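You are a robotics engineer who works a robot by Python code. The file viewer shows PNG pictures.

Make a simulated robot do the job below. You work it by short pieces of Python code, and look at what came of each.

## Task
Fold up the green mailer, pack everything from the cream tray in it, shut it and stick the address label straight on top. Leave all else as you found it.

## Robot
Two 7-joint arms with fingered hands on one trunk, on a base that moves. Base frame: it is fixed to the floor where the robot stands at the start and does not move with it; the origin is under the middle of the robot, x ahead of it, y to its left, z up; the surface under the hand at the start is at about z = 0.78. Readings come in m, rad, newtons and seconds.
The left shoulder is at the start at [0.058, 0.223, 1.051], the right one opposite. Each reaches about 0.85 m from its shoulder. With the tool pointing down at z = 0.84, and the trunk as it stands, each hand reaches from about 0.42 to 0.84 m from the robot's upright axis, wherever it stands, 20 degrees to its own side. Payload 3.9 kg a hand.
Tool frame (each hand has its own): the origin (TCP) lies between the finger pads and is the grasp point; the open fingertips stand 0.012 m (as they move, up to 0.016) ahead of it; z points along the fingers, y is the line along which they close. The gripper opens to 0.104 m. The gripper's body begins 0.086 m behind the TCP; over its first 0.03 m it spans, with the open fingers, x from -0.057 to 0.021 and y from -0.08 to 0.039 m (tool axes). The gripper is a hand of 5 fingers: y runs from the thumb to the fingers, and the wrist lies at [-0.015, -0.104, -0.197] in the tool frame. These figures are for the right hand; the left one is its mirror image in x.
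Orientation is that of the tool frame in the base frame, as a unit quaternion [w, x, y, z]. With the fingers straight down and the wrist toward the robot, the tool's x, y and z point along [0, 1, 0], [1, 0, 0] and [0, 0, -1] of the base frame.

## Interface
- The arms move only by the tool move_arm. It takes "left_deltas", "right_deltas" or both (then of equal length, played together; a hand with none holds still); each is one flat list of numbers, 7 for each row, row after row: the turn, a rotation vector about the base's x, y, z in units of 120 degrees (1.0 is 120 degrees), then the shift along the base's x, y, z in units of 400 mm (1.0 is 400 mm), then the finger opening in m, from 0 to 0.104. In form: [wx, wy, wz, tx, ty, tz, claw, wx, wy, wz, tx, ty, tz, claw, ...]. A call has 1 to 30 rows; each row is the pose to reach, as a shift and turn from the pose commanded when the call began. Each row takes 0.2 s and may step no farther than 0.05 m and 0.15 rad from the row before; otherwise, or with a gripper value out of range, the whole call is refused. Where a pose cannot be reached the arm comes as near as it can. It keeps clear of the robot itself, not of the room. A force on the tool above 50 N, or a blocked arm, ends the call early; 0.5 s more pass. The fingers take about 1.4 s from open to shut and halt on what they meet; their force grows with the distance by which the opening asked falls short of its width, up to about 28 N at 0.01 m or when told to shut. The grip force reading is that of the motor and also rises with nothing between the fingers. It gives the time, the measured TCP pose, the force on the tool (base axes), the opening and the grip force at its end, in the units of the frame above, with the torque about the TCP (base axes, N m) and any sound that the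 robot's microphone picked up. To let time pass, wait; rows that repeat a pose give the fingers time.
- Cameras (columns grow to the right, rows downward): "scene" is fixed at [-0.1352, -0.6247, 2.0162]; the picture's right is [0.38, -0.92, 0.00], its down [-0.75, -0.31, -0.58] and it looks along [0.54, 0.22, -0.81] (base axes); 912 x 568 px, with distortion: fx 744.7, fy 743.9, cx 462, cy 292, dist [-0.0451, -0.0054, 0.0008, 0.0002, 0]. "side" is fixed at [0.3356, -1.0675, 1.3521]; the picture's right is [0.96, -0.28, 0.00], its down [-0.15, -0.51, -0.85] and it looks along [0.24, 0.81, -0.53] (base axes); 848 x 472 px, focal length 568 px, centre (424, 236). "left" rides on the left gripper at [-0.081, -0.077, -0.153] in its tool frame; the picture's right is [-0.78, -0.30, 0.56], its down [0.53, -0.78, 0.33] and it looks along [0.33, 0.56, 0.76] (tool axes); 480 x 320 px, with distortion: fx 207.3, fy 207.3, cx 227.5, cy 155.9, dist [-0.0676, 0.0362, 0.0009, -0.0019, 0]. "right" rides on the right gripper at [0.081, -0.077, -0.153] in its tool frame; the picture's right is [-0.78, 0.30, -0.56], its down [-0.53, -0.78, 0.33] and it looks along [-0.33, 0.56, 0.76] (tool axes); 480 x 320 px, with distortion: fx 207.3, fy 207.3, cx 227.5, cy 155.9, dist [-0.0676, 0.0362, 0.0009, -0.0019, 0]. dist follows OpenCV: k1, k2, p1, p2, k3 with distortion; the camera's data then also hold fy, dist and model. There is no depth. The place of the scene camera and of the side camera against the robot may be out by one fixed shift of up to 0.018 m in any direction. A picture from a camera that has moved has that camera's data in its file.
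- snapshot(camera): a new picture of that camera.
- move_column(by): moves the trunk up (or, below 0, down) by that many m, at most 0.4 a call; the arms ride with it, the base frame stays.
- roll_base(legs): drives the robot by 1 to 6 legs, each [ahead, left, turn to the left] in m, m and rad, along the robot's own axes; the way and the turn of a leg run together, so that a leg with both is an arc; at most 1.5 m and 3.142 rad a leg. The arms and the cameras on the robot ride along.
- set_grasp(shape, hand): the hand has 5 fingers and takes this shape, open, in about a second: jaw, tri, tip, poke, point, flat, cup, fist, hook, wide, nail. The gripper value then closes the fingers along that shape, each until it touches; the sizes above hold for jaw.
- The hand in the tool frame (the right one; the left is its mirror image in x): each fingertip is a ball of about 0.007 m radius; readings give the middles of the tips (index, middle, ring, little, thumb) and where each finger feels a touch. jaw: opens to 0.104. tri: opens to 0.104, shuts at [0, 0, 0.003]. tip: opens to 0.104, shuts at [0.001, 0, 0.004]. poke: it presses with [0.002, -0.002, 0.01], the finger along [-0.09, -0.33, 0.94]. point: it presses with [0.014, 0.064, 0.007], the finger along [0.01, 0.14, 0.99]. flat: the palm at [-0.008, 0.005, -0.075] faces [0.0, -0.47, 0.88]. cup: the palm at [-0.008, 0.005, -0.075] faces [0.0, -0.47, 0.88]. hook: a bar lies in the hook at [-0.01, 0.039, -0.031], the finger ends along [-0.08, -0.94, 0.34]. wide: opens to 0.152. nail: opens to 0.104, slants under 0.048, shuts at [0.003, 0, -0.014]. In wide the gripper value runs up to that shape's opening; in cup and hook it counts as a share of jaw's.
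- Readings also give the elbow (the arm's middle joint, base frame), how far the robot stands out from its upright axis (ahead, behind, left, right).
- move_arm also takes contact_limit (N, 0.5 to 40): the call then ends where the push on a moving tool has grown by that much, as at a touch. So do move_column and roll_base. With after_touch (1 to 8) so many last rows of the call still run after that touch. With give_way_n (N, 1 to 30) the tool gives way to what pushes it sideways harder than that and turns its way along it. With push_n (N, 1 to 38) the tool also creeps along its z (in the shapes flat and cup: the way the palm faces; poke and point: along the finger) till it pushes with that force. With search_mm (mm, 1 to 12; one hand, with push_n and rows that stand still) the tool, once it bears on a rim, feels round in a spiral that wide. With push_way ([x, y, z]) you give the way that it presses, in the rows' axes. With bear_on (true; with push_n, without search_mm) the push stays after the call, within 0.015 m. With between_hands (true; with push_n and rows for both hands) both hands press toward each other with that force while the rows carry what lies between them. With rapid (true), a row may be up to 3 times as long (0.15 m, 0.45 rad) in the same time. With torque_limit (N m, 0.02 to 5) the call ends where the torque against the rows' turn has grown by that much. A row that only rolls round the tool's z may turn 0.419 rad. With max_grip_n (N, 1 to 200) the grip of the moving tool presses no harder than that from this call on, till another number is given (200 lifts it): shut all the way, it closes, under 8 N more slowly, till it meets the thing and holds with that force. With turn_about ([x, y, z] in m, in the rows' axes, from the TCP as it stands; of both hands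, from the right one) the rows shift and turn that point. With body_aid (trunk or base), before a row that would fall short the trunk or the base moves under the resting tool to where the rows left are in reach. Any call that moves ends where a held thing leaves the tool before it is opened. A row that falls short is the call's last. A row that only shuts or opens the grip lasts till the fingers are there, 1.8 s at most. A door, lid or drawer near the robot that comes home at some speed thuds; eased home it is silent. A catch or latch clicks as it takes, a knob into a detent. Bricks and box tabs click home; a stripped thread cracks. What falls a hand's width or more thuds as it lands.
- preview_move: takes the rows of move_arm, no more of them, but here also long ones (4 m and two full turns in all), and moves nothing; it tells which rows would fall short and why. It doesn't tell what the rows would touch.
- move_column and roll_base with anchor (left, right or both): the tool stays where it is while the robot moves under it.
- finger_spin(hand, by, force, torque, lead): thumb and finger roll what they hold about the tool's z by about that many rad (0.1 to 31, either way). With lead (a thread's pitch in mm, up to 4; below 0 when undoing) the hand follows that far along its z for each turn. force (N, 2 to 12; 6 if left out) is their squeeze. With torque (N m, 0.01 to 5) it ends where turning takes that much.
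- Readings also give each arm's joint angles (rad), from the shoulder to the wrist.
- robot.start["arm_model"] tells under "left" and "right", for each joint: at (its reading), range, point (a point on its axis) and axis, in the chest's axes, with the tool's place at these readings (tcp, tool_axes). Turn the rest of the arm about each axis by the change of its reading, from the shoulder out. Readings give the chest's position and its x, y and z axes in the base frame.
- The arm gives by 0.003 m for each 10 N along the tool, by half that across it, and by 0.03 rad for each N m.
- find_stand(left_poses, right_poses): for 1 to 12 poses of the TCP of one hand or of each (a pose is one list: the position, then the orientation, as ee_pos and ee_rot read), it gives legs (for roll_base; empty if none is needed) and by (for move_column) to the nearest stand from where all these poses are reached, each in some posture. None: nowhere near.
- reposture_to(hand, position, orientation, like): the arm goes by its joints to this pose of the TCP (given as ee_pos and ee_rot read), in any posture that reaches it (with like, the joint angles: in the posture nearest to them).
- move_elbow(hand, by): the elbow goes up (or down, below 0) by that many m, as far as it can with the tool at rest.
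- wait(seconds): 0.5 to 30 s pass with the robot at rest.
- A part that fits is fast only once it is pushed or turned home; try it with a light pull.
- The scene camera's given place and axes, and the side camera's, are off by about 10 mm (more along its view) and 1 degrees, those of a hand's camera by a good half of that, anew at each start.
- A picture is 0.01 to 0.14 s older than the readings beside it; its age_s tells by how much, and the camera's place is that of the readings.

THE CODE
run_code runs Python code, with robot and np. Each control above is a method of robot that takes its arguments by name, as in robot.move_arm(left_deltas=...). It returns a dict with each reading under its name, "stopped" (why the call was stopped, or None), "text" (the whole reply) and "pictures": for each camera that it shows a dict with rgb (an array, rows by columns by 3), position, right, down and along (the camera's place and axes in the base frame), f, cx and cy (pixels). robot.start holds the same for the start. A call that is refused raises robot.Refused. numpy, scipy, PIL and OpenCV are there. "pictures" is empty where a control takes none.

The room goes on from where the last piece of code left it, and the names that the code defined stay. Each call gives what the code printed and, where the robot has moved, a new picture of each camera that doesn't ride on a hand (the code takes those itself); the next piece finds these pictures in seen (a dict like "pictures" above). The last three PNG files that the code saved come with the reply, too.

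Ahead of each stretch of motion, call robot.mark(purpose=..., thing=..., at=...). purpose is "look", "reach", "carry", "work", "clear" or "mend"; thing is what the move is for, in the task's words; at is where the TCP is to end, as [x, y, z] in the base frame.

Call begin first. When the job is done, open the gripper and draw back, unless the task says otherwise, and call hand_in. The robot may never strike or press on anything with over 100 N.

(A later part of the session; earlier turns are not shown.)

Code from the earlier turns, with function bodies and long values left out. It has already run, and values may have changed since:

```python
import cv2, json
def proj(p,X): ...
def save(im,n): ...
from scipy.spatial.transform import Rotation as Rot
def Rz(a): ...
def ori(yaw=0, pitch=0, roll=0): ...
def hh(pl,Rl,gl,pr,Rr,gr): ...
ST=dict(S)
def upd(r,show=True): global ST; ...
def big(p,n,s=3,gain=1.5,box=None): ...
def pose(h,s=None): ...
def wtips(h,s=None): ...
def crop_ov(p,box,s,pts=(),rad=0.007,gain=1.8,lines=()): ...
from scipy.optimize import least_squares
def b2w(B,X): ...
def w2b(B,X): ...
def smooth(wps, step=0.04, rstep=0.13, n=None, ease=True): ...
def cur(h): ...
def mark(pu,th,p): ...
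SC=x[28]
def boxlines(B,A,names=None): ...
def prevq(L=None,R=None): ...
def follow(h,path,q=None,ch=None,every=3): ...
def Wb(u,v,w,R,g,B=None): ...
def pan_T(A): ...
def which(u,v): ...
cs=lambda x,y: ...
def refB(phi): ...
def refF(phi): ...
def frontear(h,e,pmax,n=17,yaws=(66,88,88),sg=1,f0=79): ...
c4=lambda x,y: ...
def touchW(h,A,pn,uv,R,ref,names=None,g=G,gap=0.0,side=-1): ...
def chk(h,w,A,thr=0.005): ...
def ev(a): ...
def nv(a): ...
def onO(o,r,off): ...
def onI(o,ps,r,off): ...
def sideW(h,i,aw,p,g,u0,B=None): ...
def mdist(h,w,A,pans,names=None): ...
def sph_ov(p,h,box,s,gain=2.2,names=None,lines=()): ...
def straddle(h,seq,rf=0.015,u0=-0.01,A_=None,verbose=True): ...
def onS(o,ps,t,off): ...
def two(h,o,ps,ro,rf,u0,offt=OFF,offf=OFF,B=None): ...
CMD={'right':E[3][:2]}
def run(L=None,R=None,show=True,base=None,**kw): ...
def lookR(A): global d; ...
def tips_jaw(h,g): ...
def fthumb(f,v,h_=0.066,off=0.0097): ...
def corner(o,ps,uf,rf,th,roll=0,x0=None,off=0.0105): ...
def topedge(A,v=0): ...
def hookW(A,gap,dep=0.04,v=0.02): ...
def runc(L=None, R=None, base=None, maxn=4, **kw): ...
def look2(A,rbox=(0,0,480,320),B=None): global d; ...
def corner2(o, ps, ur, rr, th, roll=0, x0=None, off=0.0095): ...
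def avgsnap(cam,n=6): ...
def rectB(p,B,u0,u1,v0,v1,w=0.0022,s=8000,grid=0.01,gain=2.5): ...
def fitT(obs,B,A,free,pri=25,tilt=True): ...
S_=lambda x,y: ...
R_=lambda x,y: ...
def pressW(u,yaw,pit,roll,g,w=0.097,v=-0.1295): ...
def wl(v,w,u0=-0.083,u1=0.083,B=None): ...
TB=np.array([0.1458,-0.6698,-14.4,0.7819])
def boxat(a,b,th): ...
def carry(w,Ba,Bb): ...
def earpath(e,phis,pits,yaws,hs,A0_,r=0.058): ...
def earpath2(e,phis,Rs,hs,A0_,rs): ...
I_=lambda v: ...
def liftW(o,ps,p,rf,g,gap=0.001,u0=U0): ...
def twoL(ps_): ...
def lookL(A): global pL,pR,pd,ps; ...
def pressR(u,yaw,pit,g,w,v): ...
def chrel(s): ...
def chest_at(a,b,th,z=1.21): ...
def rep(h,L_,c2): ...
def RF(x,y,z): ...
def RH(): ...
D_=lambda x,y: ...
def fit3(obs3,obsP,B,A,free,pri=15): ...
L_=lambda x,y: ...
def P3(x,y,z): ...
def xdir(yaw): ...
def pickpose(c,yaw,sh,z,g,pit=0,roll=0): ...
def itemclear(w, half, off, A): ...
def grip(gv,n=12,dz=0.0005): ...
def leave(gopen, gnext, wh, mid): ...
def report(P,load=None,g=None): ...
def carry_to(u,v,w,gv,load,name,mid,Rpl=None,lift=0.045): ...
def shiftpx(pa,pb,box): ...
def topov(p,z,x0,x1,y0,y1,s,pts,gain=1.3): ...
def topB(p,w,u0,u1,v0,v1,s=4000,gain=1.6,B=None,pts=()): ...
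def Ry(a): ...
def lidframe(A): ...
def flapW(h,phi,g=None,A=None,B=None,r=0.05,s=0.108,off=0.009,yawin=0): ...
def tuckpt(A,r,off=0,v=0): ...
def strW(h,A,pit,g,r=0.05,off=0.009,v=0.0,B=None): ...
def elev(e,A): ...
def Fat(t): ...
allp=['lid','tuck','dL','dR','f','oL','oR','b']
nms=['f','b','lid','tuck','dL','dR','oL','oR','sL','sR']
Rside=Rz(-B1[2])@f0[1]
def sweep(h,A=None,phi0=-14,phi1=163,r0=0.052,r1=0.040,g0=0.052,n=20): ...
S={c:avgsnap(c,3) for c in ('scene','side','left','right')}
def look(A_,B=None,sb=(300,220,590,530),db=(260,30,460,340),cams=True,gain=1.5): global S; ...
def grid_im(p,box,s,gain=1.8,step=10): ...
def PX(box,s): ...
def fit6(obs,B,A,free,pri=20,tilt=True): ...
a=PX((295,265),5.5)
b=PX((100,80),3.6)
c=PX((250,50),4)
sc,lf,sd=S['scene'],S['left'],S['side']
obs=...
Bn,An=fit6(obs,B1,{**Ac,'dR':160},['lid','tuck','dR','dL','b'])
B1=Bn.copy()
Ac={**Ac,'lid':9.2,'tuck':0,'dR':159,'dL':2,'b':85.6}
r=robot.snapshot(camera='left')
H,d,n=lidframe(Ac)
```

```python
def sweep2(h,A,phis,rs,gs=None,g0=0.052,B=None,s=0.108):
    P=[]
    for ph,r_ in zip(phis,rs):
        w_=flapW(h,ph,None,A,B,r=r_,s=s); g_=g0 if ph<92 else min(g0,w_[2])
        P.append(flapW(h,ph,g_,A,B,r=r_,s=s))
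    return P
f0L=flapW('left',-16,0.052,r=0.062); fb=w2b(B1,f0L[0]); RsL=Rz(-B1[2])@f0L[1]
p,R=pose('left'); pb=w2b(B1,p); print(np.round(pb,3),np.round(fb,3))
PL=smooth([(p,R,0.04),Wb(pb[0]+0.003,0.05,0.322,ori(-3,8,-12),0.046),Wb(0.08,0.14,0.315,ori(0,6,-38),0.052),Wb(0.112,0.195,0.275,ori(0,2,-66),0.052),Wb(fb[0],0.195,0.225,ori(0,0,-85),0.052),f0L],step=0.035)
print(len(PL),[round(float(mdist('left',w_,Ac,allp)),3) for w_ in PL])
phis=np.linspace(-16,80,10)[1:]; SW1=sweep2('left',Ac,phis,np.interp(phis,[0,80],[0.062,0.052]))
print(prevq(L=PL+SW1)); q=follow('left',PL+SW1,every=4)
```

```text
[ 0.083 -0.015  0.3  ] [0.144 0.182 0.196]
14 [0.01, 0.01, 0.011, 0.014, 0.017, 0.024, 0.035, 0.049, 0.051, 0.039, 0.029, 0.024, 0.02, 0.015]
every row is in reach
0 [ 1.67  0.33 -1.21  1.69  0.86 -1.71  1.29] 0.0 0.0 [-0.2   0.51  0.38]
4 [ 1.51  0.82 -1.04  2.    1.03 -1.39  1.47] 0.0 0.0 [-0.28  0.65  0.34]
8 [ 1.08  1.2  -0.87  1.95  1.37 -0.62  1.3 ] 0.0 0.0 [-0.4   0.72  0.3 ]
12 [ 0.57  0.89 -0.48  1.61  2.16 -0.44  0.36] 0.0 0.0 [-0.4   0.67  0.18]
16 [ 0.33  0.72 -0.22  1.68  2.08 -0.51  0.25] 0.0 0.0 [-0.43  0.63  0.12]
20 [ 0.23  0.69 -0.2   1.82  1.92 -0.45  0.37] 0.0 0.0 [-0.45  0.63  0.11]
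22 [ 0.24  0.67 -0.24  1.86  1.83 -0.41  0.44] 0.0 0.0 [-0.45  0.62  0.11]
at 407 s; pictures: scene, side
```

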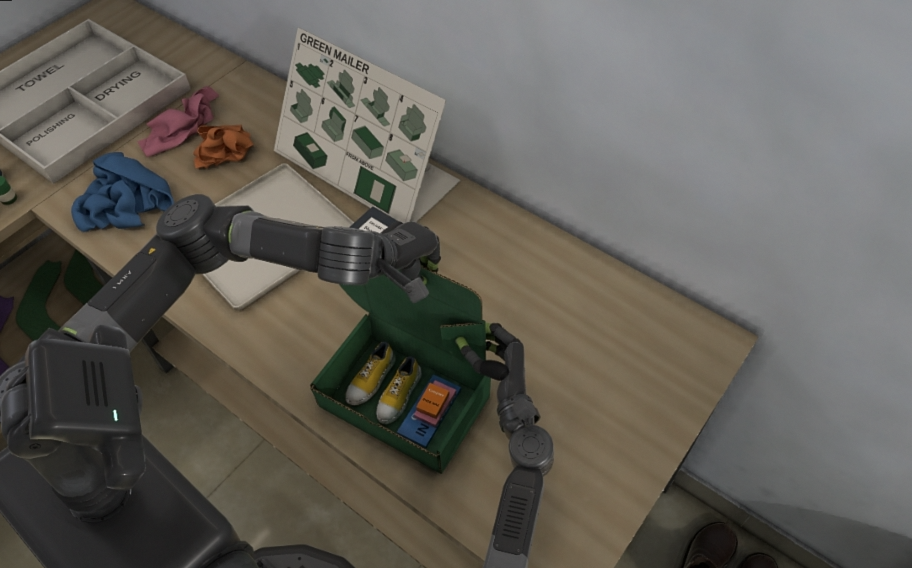

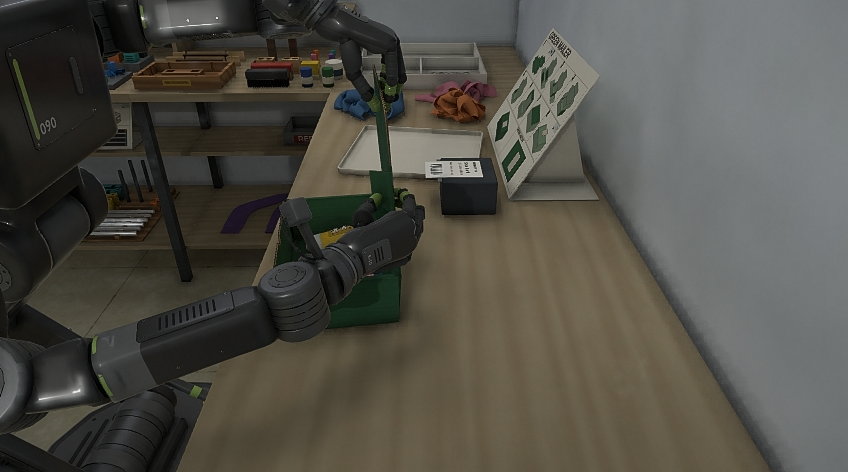

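```python
pr,Rr=CMD['right'] if CMD['right'] is not None else pose('right')
mark('reach','left dust flap',f0L[0])
r=run(L=[(p,R,0.04)],R=[(pr,Rr,0.012)],base=('right',),max_grip_n=8)
print(ST['right_fingertips'],ST.get('right_touch'))
if not r['stopped']: r=run(L=PL,base='cmd')
look(Ac,sb=(280,200,570,510))
```

```text
t 409.3 stopped: None
  left [0.4829, -0.2793, 1.082] F [0.6, -0.3, 0.5] M [0.03, 0.02, 0.0] g 0.0399 0.1 el [0.3735, 0.0521, 1.1574]
  right [0.47, -0.3567, 0.9731] F [-0.7, -0.9, -0.3] M [-0.03, 0.02, 0.03] g 0.0122 0.8 el [0.0239, -0.5543, 0.9248]
  | right_touch: [[0.0063, 0.0058, 0.0026], [-0.0115, 0.0058, 0.0029], -, -, [-0.0006, -0.0079, 0.0053]]
  | left joints allow a turn about the tool's z of: [2.443, -1.745]
  | right joints allow a turn about the tool's z of: [2.443, -1.396]
[[0.0058, 0.0123, 0.0045], [-0.0108, 0.0123, 0.0037], [-0.0272, 0.016, 0.0001], [-0.0428, 0.0132, -0.0127], [-0.0001, -0.0138, 0.0037]] [[0.0063, 0.0058, 0.0026], [-0.0115, 0.0058, 0.0029], None, None, [-0.0006, -0.0079, 0.0053]]
t 412.8 stopped: None
  left [0.566, -0.0896, 0.9809] F [0.0, -0.2, -0.7] M [-0.01, -0.02, 0.01] g 0.0507 0.1 el [0.2158, 0.2497, 0.9092]
  right [0.4718, -0.3568, 0.973] F [0.7, -1.0, -0.1] M [-0.02, -0.02, 0.01] g 0.0097 0.8 el [0.025, -0.5506, 0.9259]
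  | right_touch: [[0.0061, 0.0066, 0.0037], [-0.0106, 0.0062, 0.004], -, -, [-0.0003, -0.0088, 0.0058]]
  | left joints allow a turn about the tool's z of: [1.571, -2.618]
at 413 s; pictures: scene, side, a.png, c.png
```

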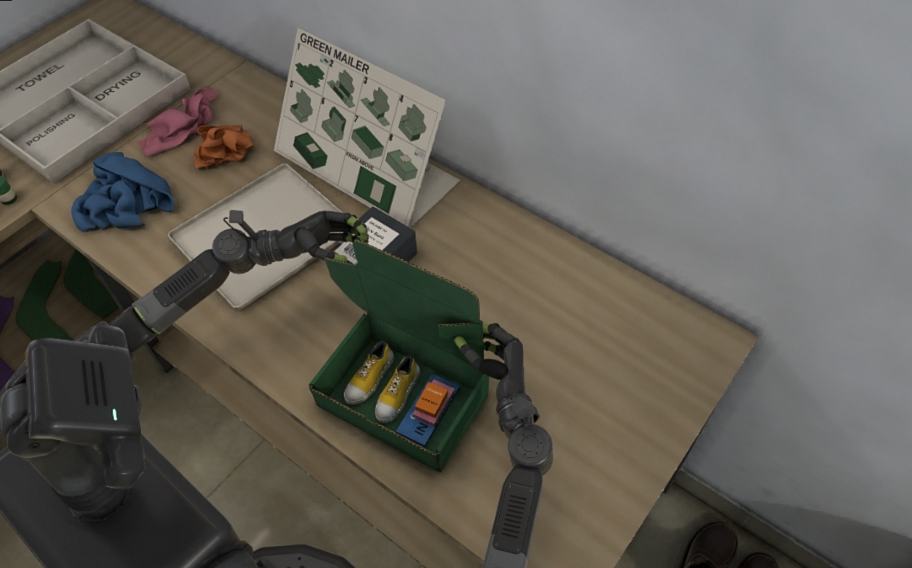

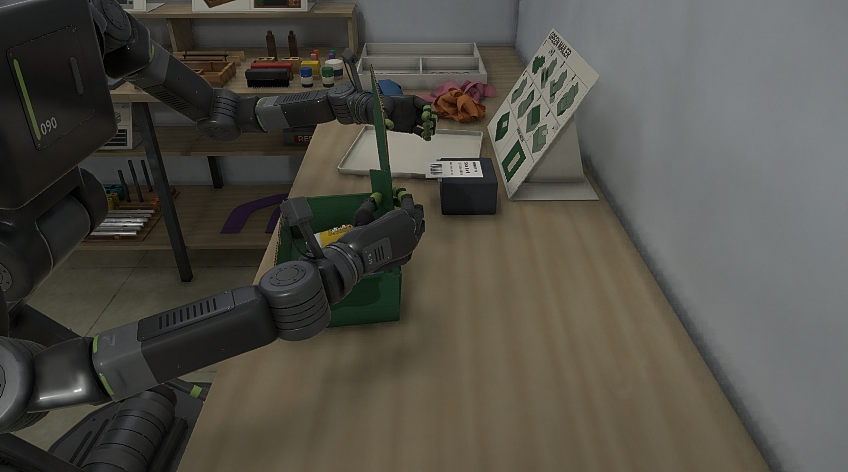

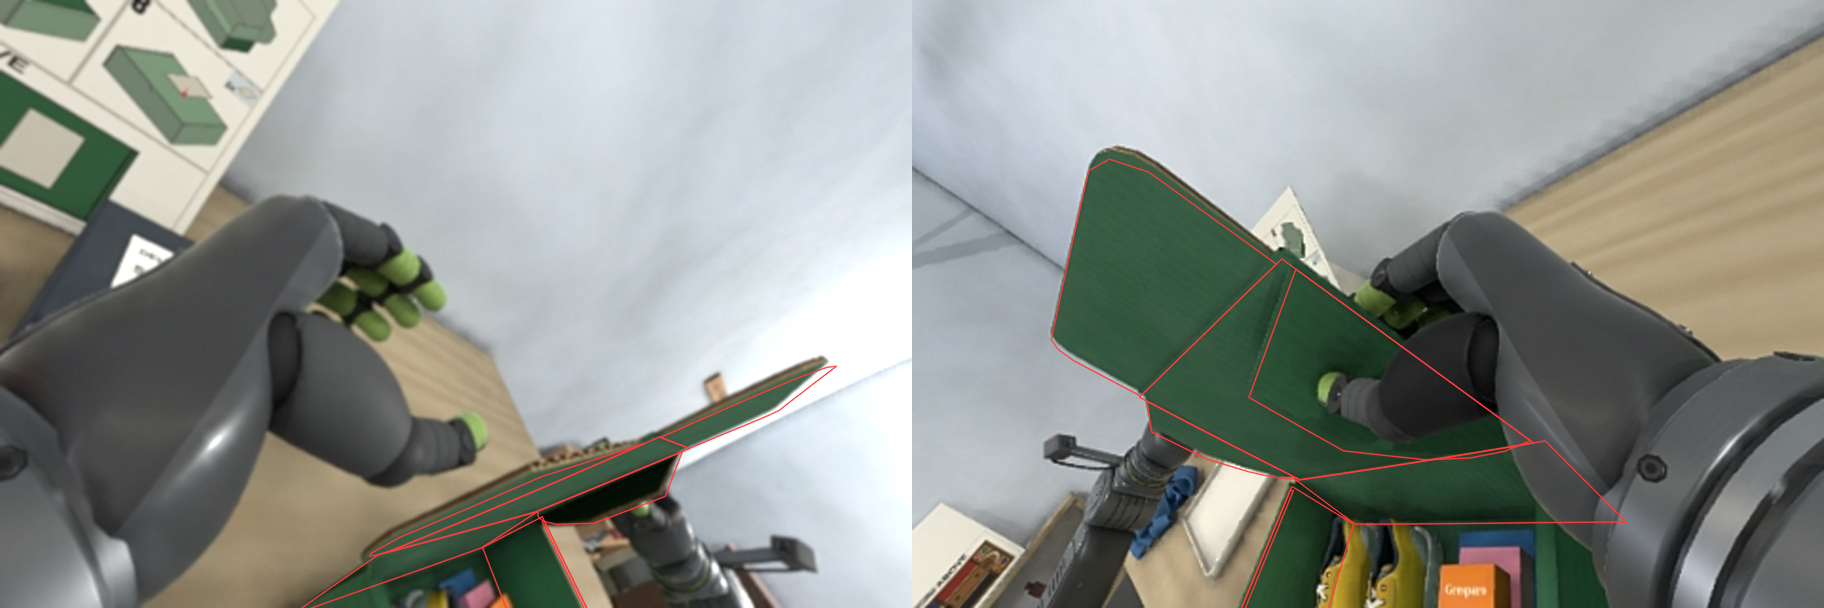

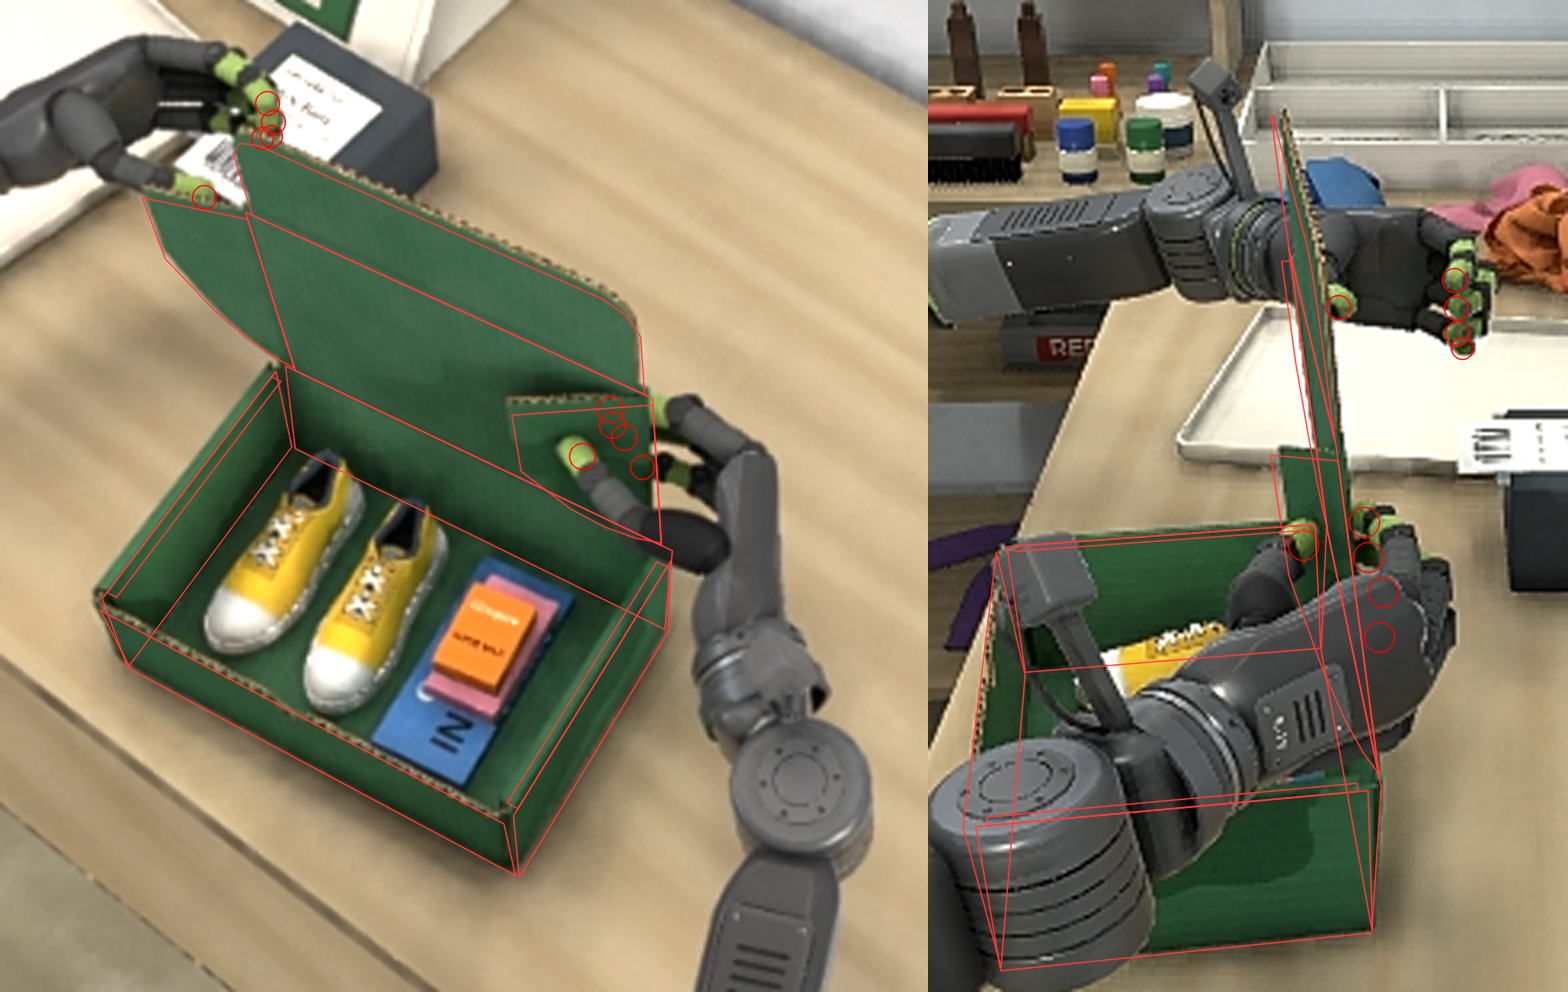

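```python
Ac={**Ac,'lid':8.6,'dR':165}
phis=np.linspace(-16,88,10)[1:]; SW1=sweep2('left',Ac,phis,np.interp(phis,[0,88],[0.062,0.052]))
mark('work','left dust flap',flapW('left',165,r=0.038)[0])
r=runc(L=SW1,base='cmd',max_grip_n=10)
print(ST.get('left_touch'))
look({**Ac,'dL':88},sb=(280,200,570,510))
```

```text
t 415.8 stopped: None
  left [0.4858, -0.1281, 0.9723] F [0.8, 0.1, -0.4] M [0.0, 0.02, -0.01] g 0.0525 0.1 el [0.1821, 0.2835, 0.9137]
  right [0.4716, -0.3564, 0.973] F [0.0, 0.3, 0.1] M [0.05, -0.04, 0.03] g 0.0113 0.4 el [0.0268, -0.5526, 0.9244]
  | left_touch: [-, -, -, -, [-0.0007, -0.049, -0.0148]]
  | right_touch: [-, -, -, [-0.0423, 0.0113, -0.0141], [-0.0005, -0.0111, 0.0066]]
  | left joints allow a turn about the tool's z of: [2.967, -0.175]
[None, None, None, None, [-0.0007, -0.049, -0.0148]]
at 416 s; pictures: scene, side, a.png, c.png
```

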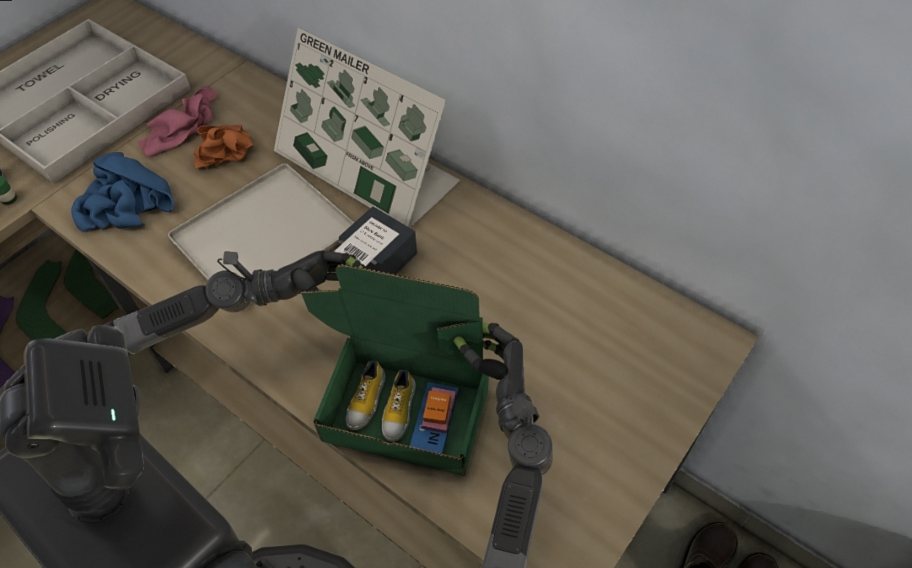

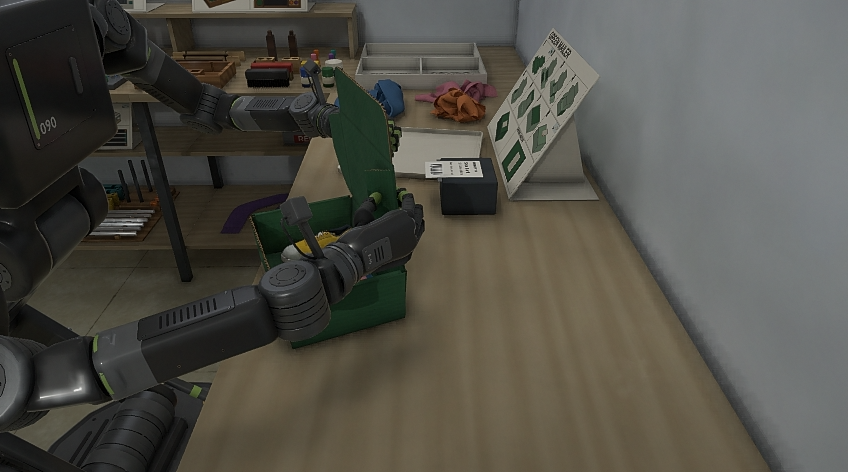

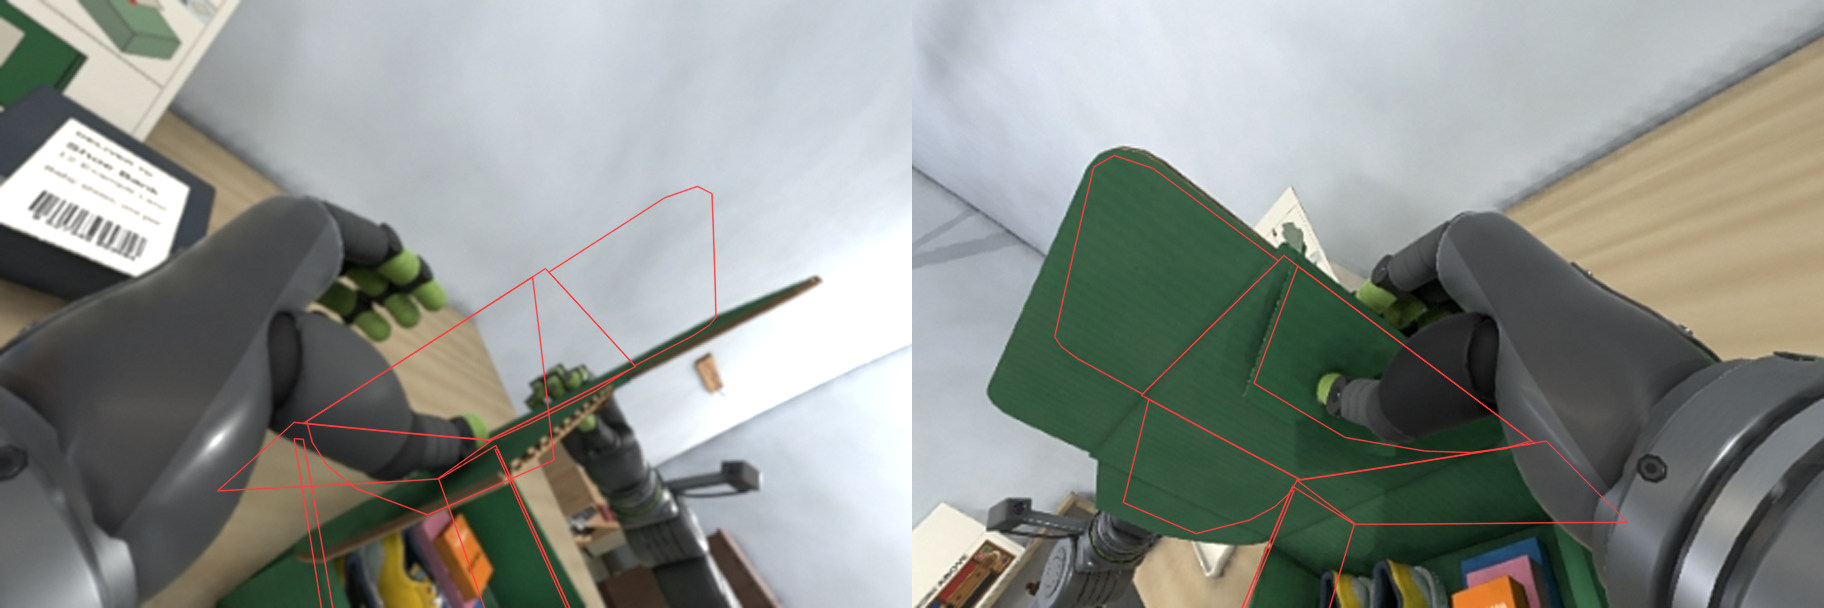

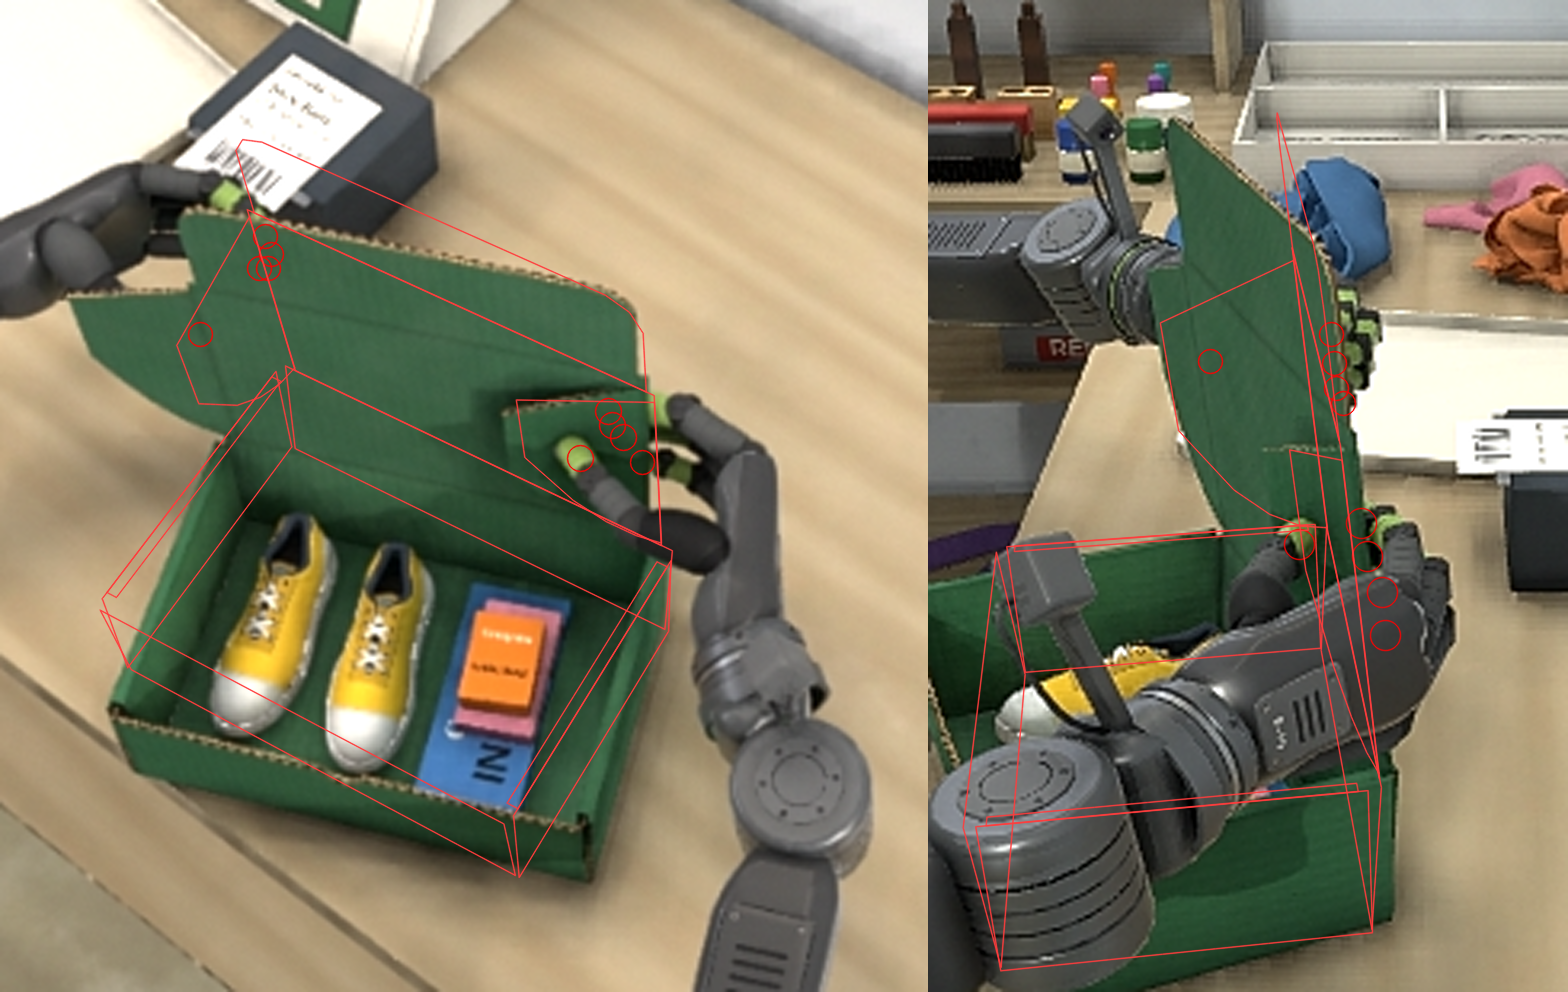

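```python
a=PX((280,200),3.2); c=lambda x,y:PX((260,30),3.2)(x-928,y); sc,sd=S['scene'],S['side']
obs=[(sc,(-.170,.1305),a(112,714)),(sc,(-.170,-.1305),a(581,830)),(sc,(-.088,-.133,0),a(590,880)),(sc,(-.088,.133,0),a(134,770)),(sc,(.088,-.133,0),a(668,620)),
 (sc,(.088,.132,.086),a(218,441)),(sc,(.341,-.1234),a(646,377)),(sc,(.308,-.198),a(503,411)),(sc,(.308,.198),a(70,298)),(sc,(.334,.1236),a(190,292)),
 (sd,(.088,-.133,0),c(1392,918)),(sd,(.088,-.132,.086),c(1392,768)),(sd,(.308,.198),c(1148,270)),(sd,(.416,.105),c(1175,121))]
Bn,An=fit6(obs,np.r_[B1[:2],B1[2]+15,B1[3]],{**Ac,'dL':10},['lid','tuck','dR','dL'],tilt=False)
H,d,n=lidframe(An)
for h in ('left','right'):
    T_=w2b(Bn,wtips(h)); print(h,np.round(np.c_[(T_-H)@d,T_[:,1],(T_-H)@n],4))
print(np.round(w2b(TB,b2w(Bn,[[-.088,.133,0],[-.088,-.133,0]])),3))
save(crop_ov(sc,(280,200,570,510),3.2,lines=boxlines(Bn,An,nms)),'a.png')
```

```text
B [ 0.3811 -0.2685  8.0265  0.7819] T [0.128 0.447] 22.4 tilt [-0.  0.] dz 0.0 {'lid': 9.2, 'tuck': -1.3, 'dR': 166.1, 'dL': 4.0} res [0.8 0.7 1.2 0.8 3.8 1.4 0.6 0.3 1.3 0.5 1.2 1.2 0.2 0.8]
left [[ 0.1096  0.1127 -0.0706]
 [ 0.0931  0.1116 -0.0694]
 [ 0.0761  0.1159 -0.0703]
 [ 0.0615  0.1261 -0.0768]
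 [ 0.1042  0.129  -0.0056]]
right [[ 0.1144 -0.0998 -0.0055]
 [ 0.0979 -0.1011 -0.0062]
 [ 0.081  -0.1059 -0.0097]
 [ 0.0662 -0.1177 -0.0047]
 [ 0.1078 -0.0914  0.0212]]
[[-0.004  0.537  0.   ]
 [ 0.098  0.291  0.   ]]
at 416 s; pictures: a.png
```

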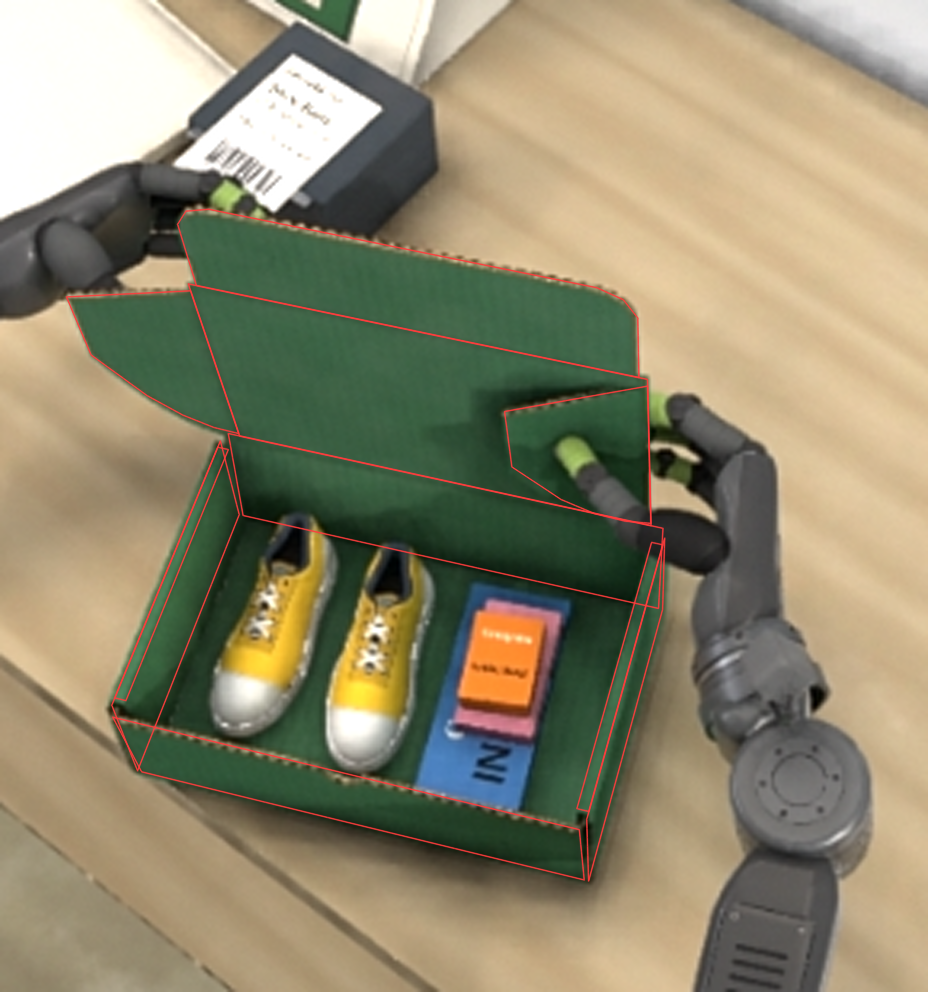

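```python
B1=Bn.copy(); Ac={**Ac,'lid':9.0,'tuck':0,'dR':166,'dL':4}
def thW(h,v,nn,g=0.052,B=None,A=None,s=0.108,dyaw=0):
    A=Ac if A is None else A; sg=1 if h=='left' else -1; H,d,n=lidframe(A); vv=np.array([0,sg,0.])
    y=-n; z=-vv; R=Rz(dyaw)@np.stack([np.cross(y,z),y,z],1)
    return Wb(*(H+d*s+vv*v+n*nn-R@tips_jaw(h,g)[4]),R,g,B)
piv=b2w(B1,[0.078,-0.095,0])
def Brot(da): q=piv+Rz(da)@(np.array([B1[0],B1[1],piv[2]])-piv); return np.array([q[0],q[1],B1[2]+da,B1[3]])
Bt=Brot(-23); print(np.round(w2b(TB,Bt[[0,1,3]]),3),Bt[2]-TB[2])
P1=smooth([cur('left'),thW('left',0.17,-0.016,dyaw=-12),thW('left',0.215,-0.016,dyaw=-8),thW('left',0.226,0.006,dyaw=-5),thW('left',0.205,0.026,dyaw=-2),thW('left',0.16,0.023),thW('left',0.144,0.011)],step=0.028)
P2=[thW('left',0.144,0.009,B=Brot(da)) for da in (-1.5,-4,-7.5,-11,-14.5,-18,-21,-23.3,-24.5)]
print(len(P1),[round(float(mdist('left',w_,Ac,allp)),3) for w_ in P1]); pv=prevq(L=P1+P2); print(pv)
if 'every row' in pv:
    mark('mend','mailer',P2[-1][0]); r=runc(L=P1+P2,base='cmd')
    print(ST.get('left_touch'),ST.get('right_touch'))
    look(Ac,B=Bt,sb=(280,200,570,510))
```

```text
[0.159 0.485 0.   ] -0.5735184912516331
8 [0.005, 0.012, 0.016, 0.02, 0.017, 0.014, 0.009, -0.006]
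every row is in reach
t 419.8 stopped: None
  left [0.5696, -0.1287, 0.9766] F [-0.6, 0.9, -0.2] M [-0.02, 0.03, 0.0] g 0.0515 0.1 el [0.258, 0.2269, 0.93]
  right [0.4717, -0.3569, 0.9729] F [0.8, -0.5, 0.5] M [-0.01, 0.04, 0.0] g 0.0111 0.5 el [0.0248, -0.5512, 0.9249]
  | left_touch: [-, -, -, -, [0.0001, -0.0274, 0.0027]]
  | right_touch: [[0.0064, 0.0071, 0.004], [-0.0095, 0.0056, 0.0046], -, -, [-0.0002, -0.0101, 0.0063]]
  | left joints allow a turn about the tool's z of: [1.222, -2.269]
[None, None, None, None, [0.0001, -0.0274, 0.0027]] [[0.0064, 0.0071, 0.004], [-0.0095, 0.0056, 0.0046], None, None, [-0.0002, -0.0101, 0.0063]]
at 420 s; pictures: scene, side, a.png, c.png
```

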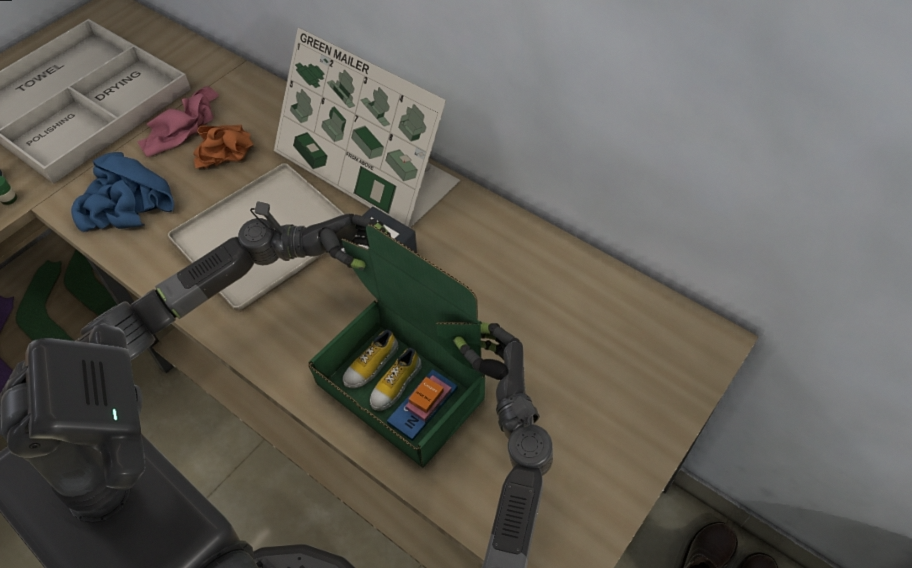

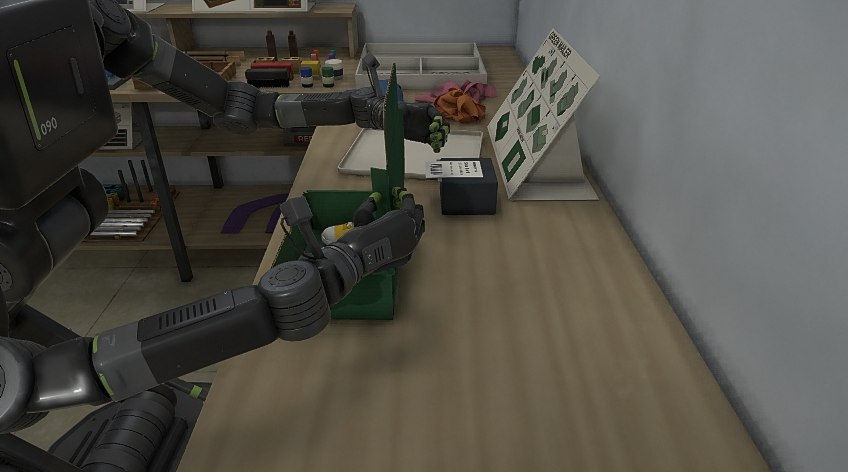

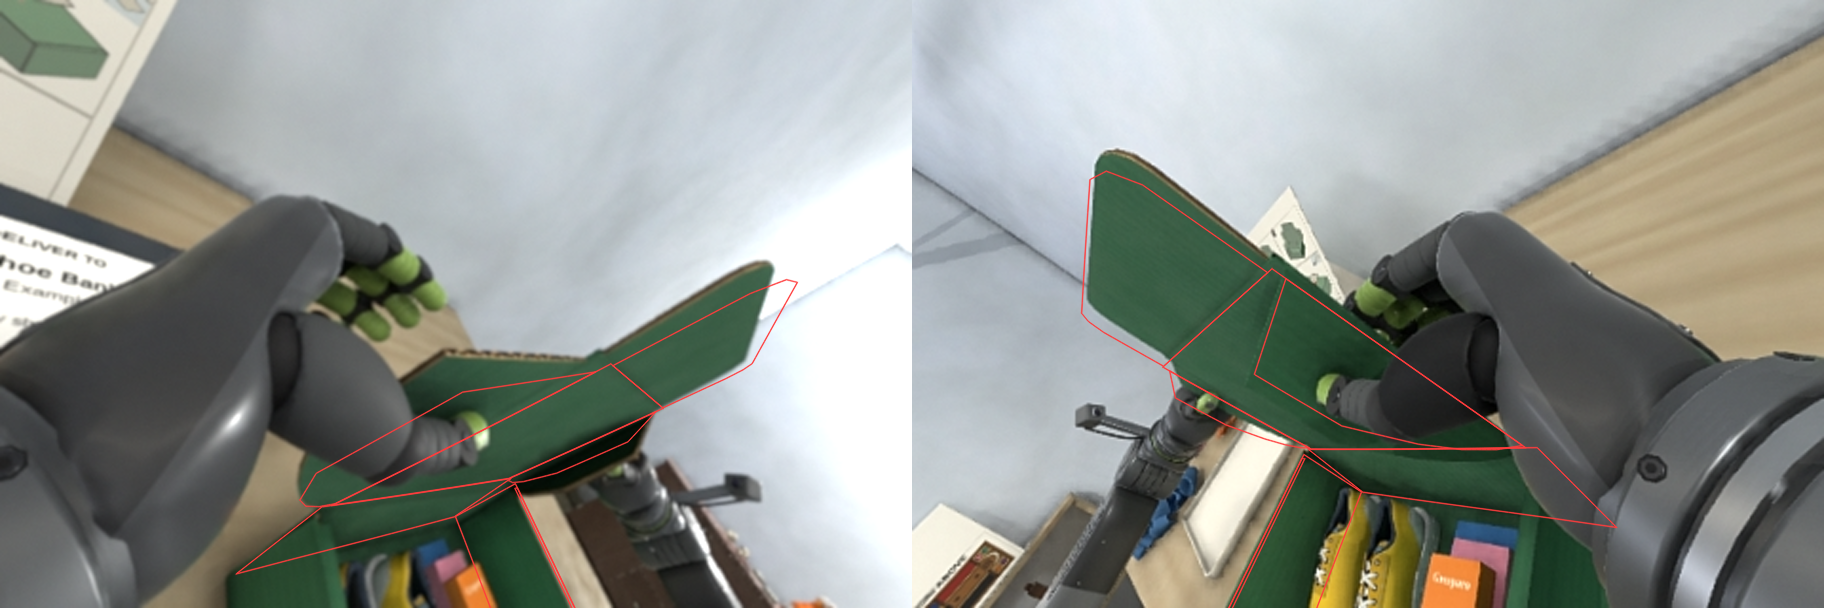

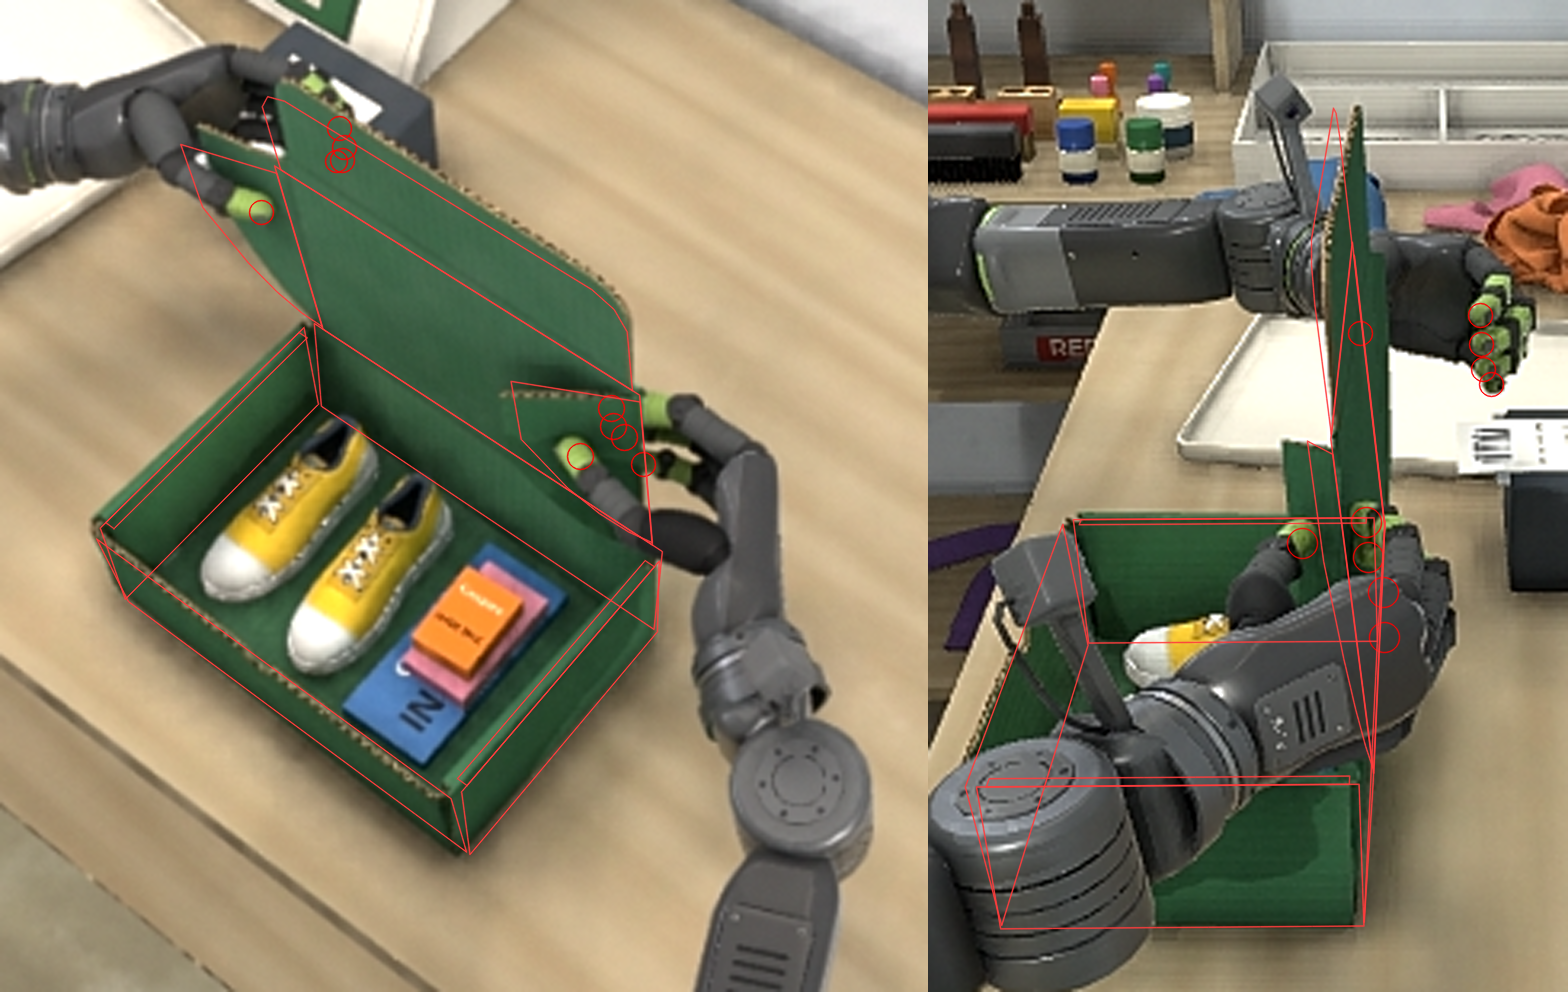

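```python
sc,sd=S['scene'],S['side']
obs=[(sc,(-.170,.1305),a(98,528)),(sc,(-.170,-.1305),a(445,799)),(sc,(-.088,-.133,0),a(461,854)),(sc,(-.088,.133,0),a(121,592)),(sc,(.088,-.133,0),a(653,634)),
 (sc,(.088,.132,.086),a(304,323)),(sc,(.341,-.1234),a(639,387)),(sc,(.308,-.198),a(500,396)),(sc,(.308,.198),a(198,123)),(sc,(.334,.1236),a(280,152)),
 (sd,(.088,-.133,0),c(1354,925)),(sd,(-.170,.1305),c(1068,524)),(sd,(.308,-.198),c(1284,441)),(sd,(.416,.105),c(1356,105))]
Bn,An=fit6(obs,Bt,Ac,['lid','tuck','dR','dL'],tilt=False)
B1=Bn.copy(); Ac={**Ac,'lid':8.0,'tuck':1.5,'dR':100,'dL':2}
Apush={**Ac,'lid':An['lid']}
f0L=flapW('left',-16,0.052,r=0.060)
PLw=[cur('left'),thW('left',0.17,0.020),thW('left',0.208,0.024),thW('left',0.227,0.004),thW('left',0.215,-0.024),f0L]
topR=Wb(*tuckpt(Ac,0.048,0,0.03),ori(0,6,0),0.04); tb=w2b(B1,topR[0])
p,R=pose('right'); Rb=Rz(-B1[2])@R
PRw=[cur('right'),thW('right',0.095,0.036,0.036),thW('right',0.118,0.052,0.052),thW('right',0.150,0.052,0.052),Wb(0.068,-0.175,0.25,ori(0,3,68),0.052),Wb(0.072,-0.145,0.312,ori(0,5,38),0.052),Wb(tb[0],-0.05,0.318,ori(0,6,10),0.048),topR]
PR=smooth(PRw,step=0.032); PL=smooth(PLw,n=9)
print(len(PL),[round(float(mdist('left',w_,Ac,allp)),3) for w_ in PL]); print(len(PR),[round(float(mdist('right',w_,Ac,[k for k in allp if k!='dR'])),3) for w_ in PR]); print([round(float(mdist('right',w_,Ac,['dR'])),3) for w_ in PR])
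print(prevq(L=PL,R=PR)); q=follow('right',PR,every=4)
print('hand-hand',[round(float(hh(flapW('left',ph,0.04),topR)),3) for ph in (0,90,163)])
```

```text
B [  0.4217  -0.2363 -15.9851   0.7819] T [0.159 0.489] -1.6 tilt [-0. -0.] dz 0.0 {'lid': 7.1, 'tuck': -0.7, 'dR': 154.7, 'dL': -2.8} res [2.  1.8 0.6 0.7 0.6 0.9 0.3 0.5 0.  3.2 2.2 1.4 0.5 0.4]
9 [0.001, 0.01, 0.014, 0.017, 0.022, 0.024, 0.023, 0.021, 0.014]
17 [0.007, 0.007, 0.022, 0.033, 0.04, 0.044, 0.046, 0.041, 0.034, 0.027, 0.022, 0.023, 0.023, 0.022, 0.02, 0.02, 0.019]
[-0.009, 0.003, 0.022, 0.033, 0.04, 0.045, 0.049, 0.054, 0.06, 0.062, 0.061, 0.062, 0.071, 0.084, 0.095, 0.108, 0.124]
every row is in reach
0 [ 0.64  0.64 -0.63  1.56  2.21 -0.47  0.17] 0.0 0.0 [-0.36 -0.21  0.14]
4 [ 0.74  0.89 -0.64  1.68  1.93 -0.55  0.54] 0.0 0.0 [-0.37 -0.27  0.2 ]
8 [ 1.32  0.9  -0.94  1.8   1.35 -0.98  1.11] 0.0 0.0 [-0.31 -0.27  0.31]
12 [ 1.68  0.51 -1.21  1.7   1.06 -1.43  1.21] 0.0 0.0 [-0.22 -0.16  0.38]
16 [ 1.82  0.15 -1.42  1.45  1.01 -1.54  1.25] 0.0 0.0 [-0.2  -0.05  0.42]
Traceback (most recent call last):
  File "code190", line 16, in <module>
    print('hand-hand',[round(float(hh(flapW('left',ph,0.04),topR)),3) for ph in (0,90,163)])
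                                   ~~^^^^^^^^^^^^^^^^^^^^^^^^^^^^
TypeError: hh() missing 4 required positional arguments: 'gl', 'pr', 'Rr', and 'gr'
at 420 s; pictures: scene, side
```

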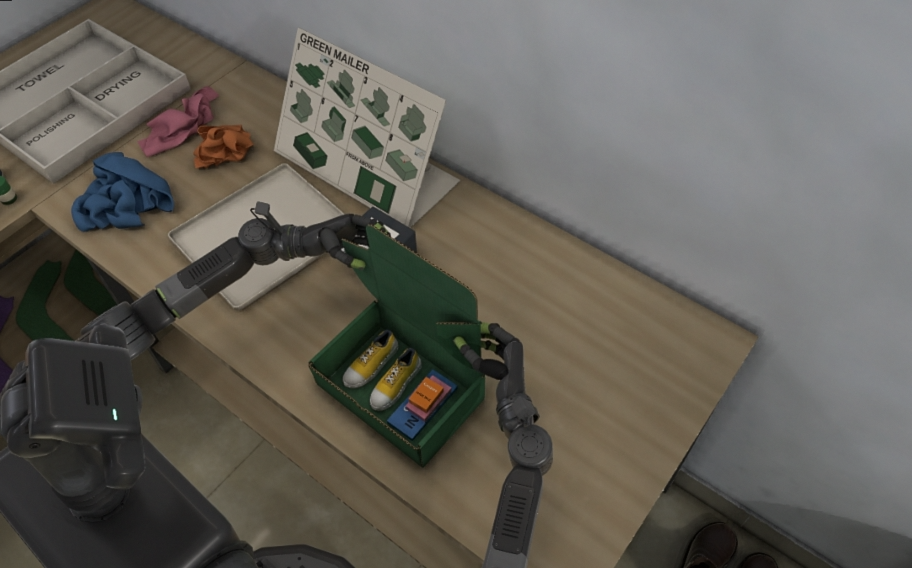

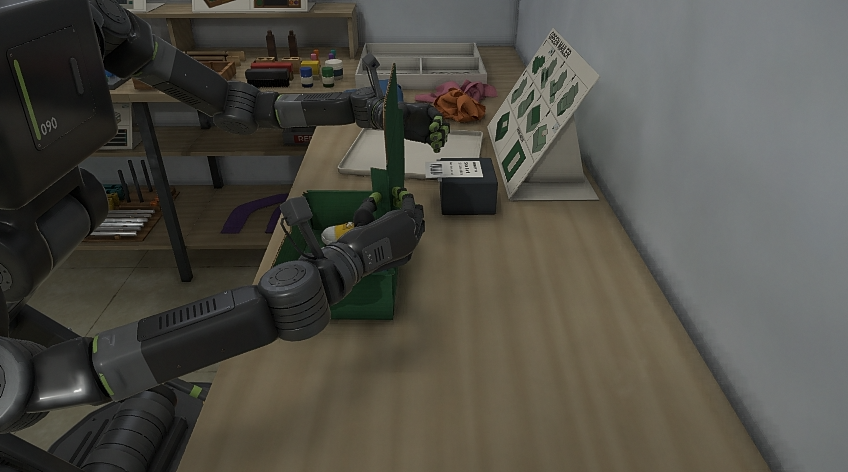

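```python
print('hand-hand',[round(float(hh(*flapW('left',ph,0.04),*topR)),3) for ph in (0,90,163)])
PRa=smooth([cur('right'),thW('right',0.097,0.034,0.034),thW('right',0.112,0.046,0.046),thW('right',0.135,0.052,0.052),thW('right',0.152,0.052,0.052)],n=6)
mark('reach','left dust flap',f0L[0])
r=runc(L=PL,R=PRa,base='cmd',max_grip_n=16)
look(Ac,sb=(280,200,570,510))
```

```text
Traceback (most recent call last):
  File "code191", line 1, in <module>
    print('hand-hand',[round(float(hh(*flapW('left',ph,0.04),*topR)),3) for ph in (0,90,163)])
                             ~~~~~^^^^^^^^^^^^^^^^^^^^^^^^^^^^^^^^^^
TypeError: float() argument must be a string or a real number, not 'tuple'
at 420 s; pictures: none, as the robot has not moved
```

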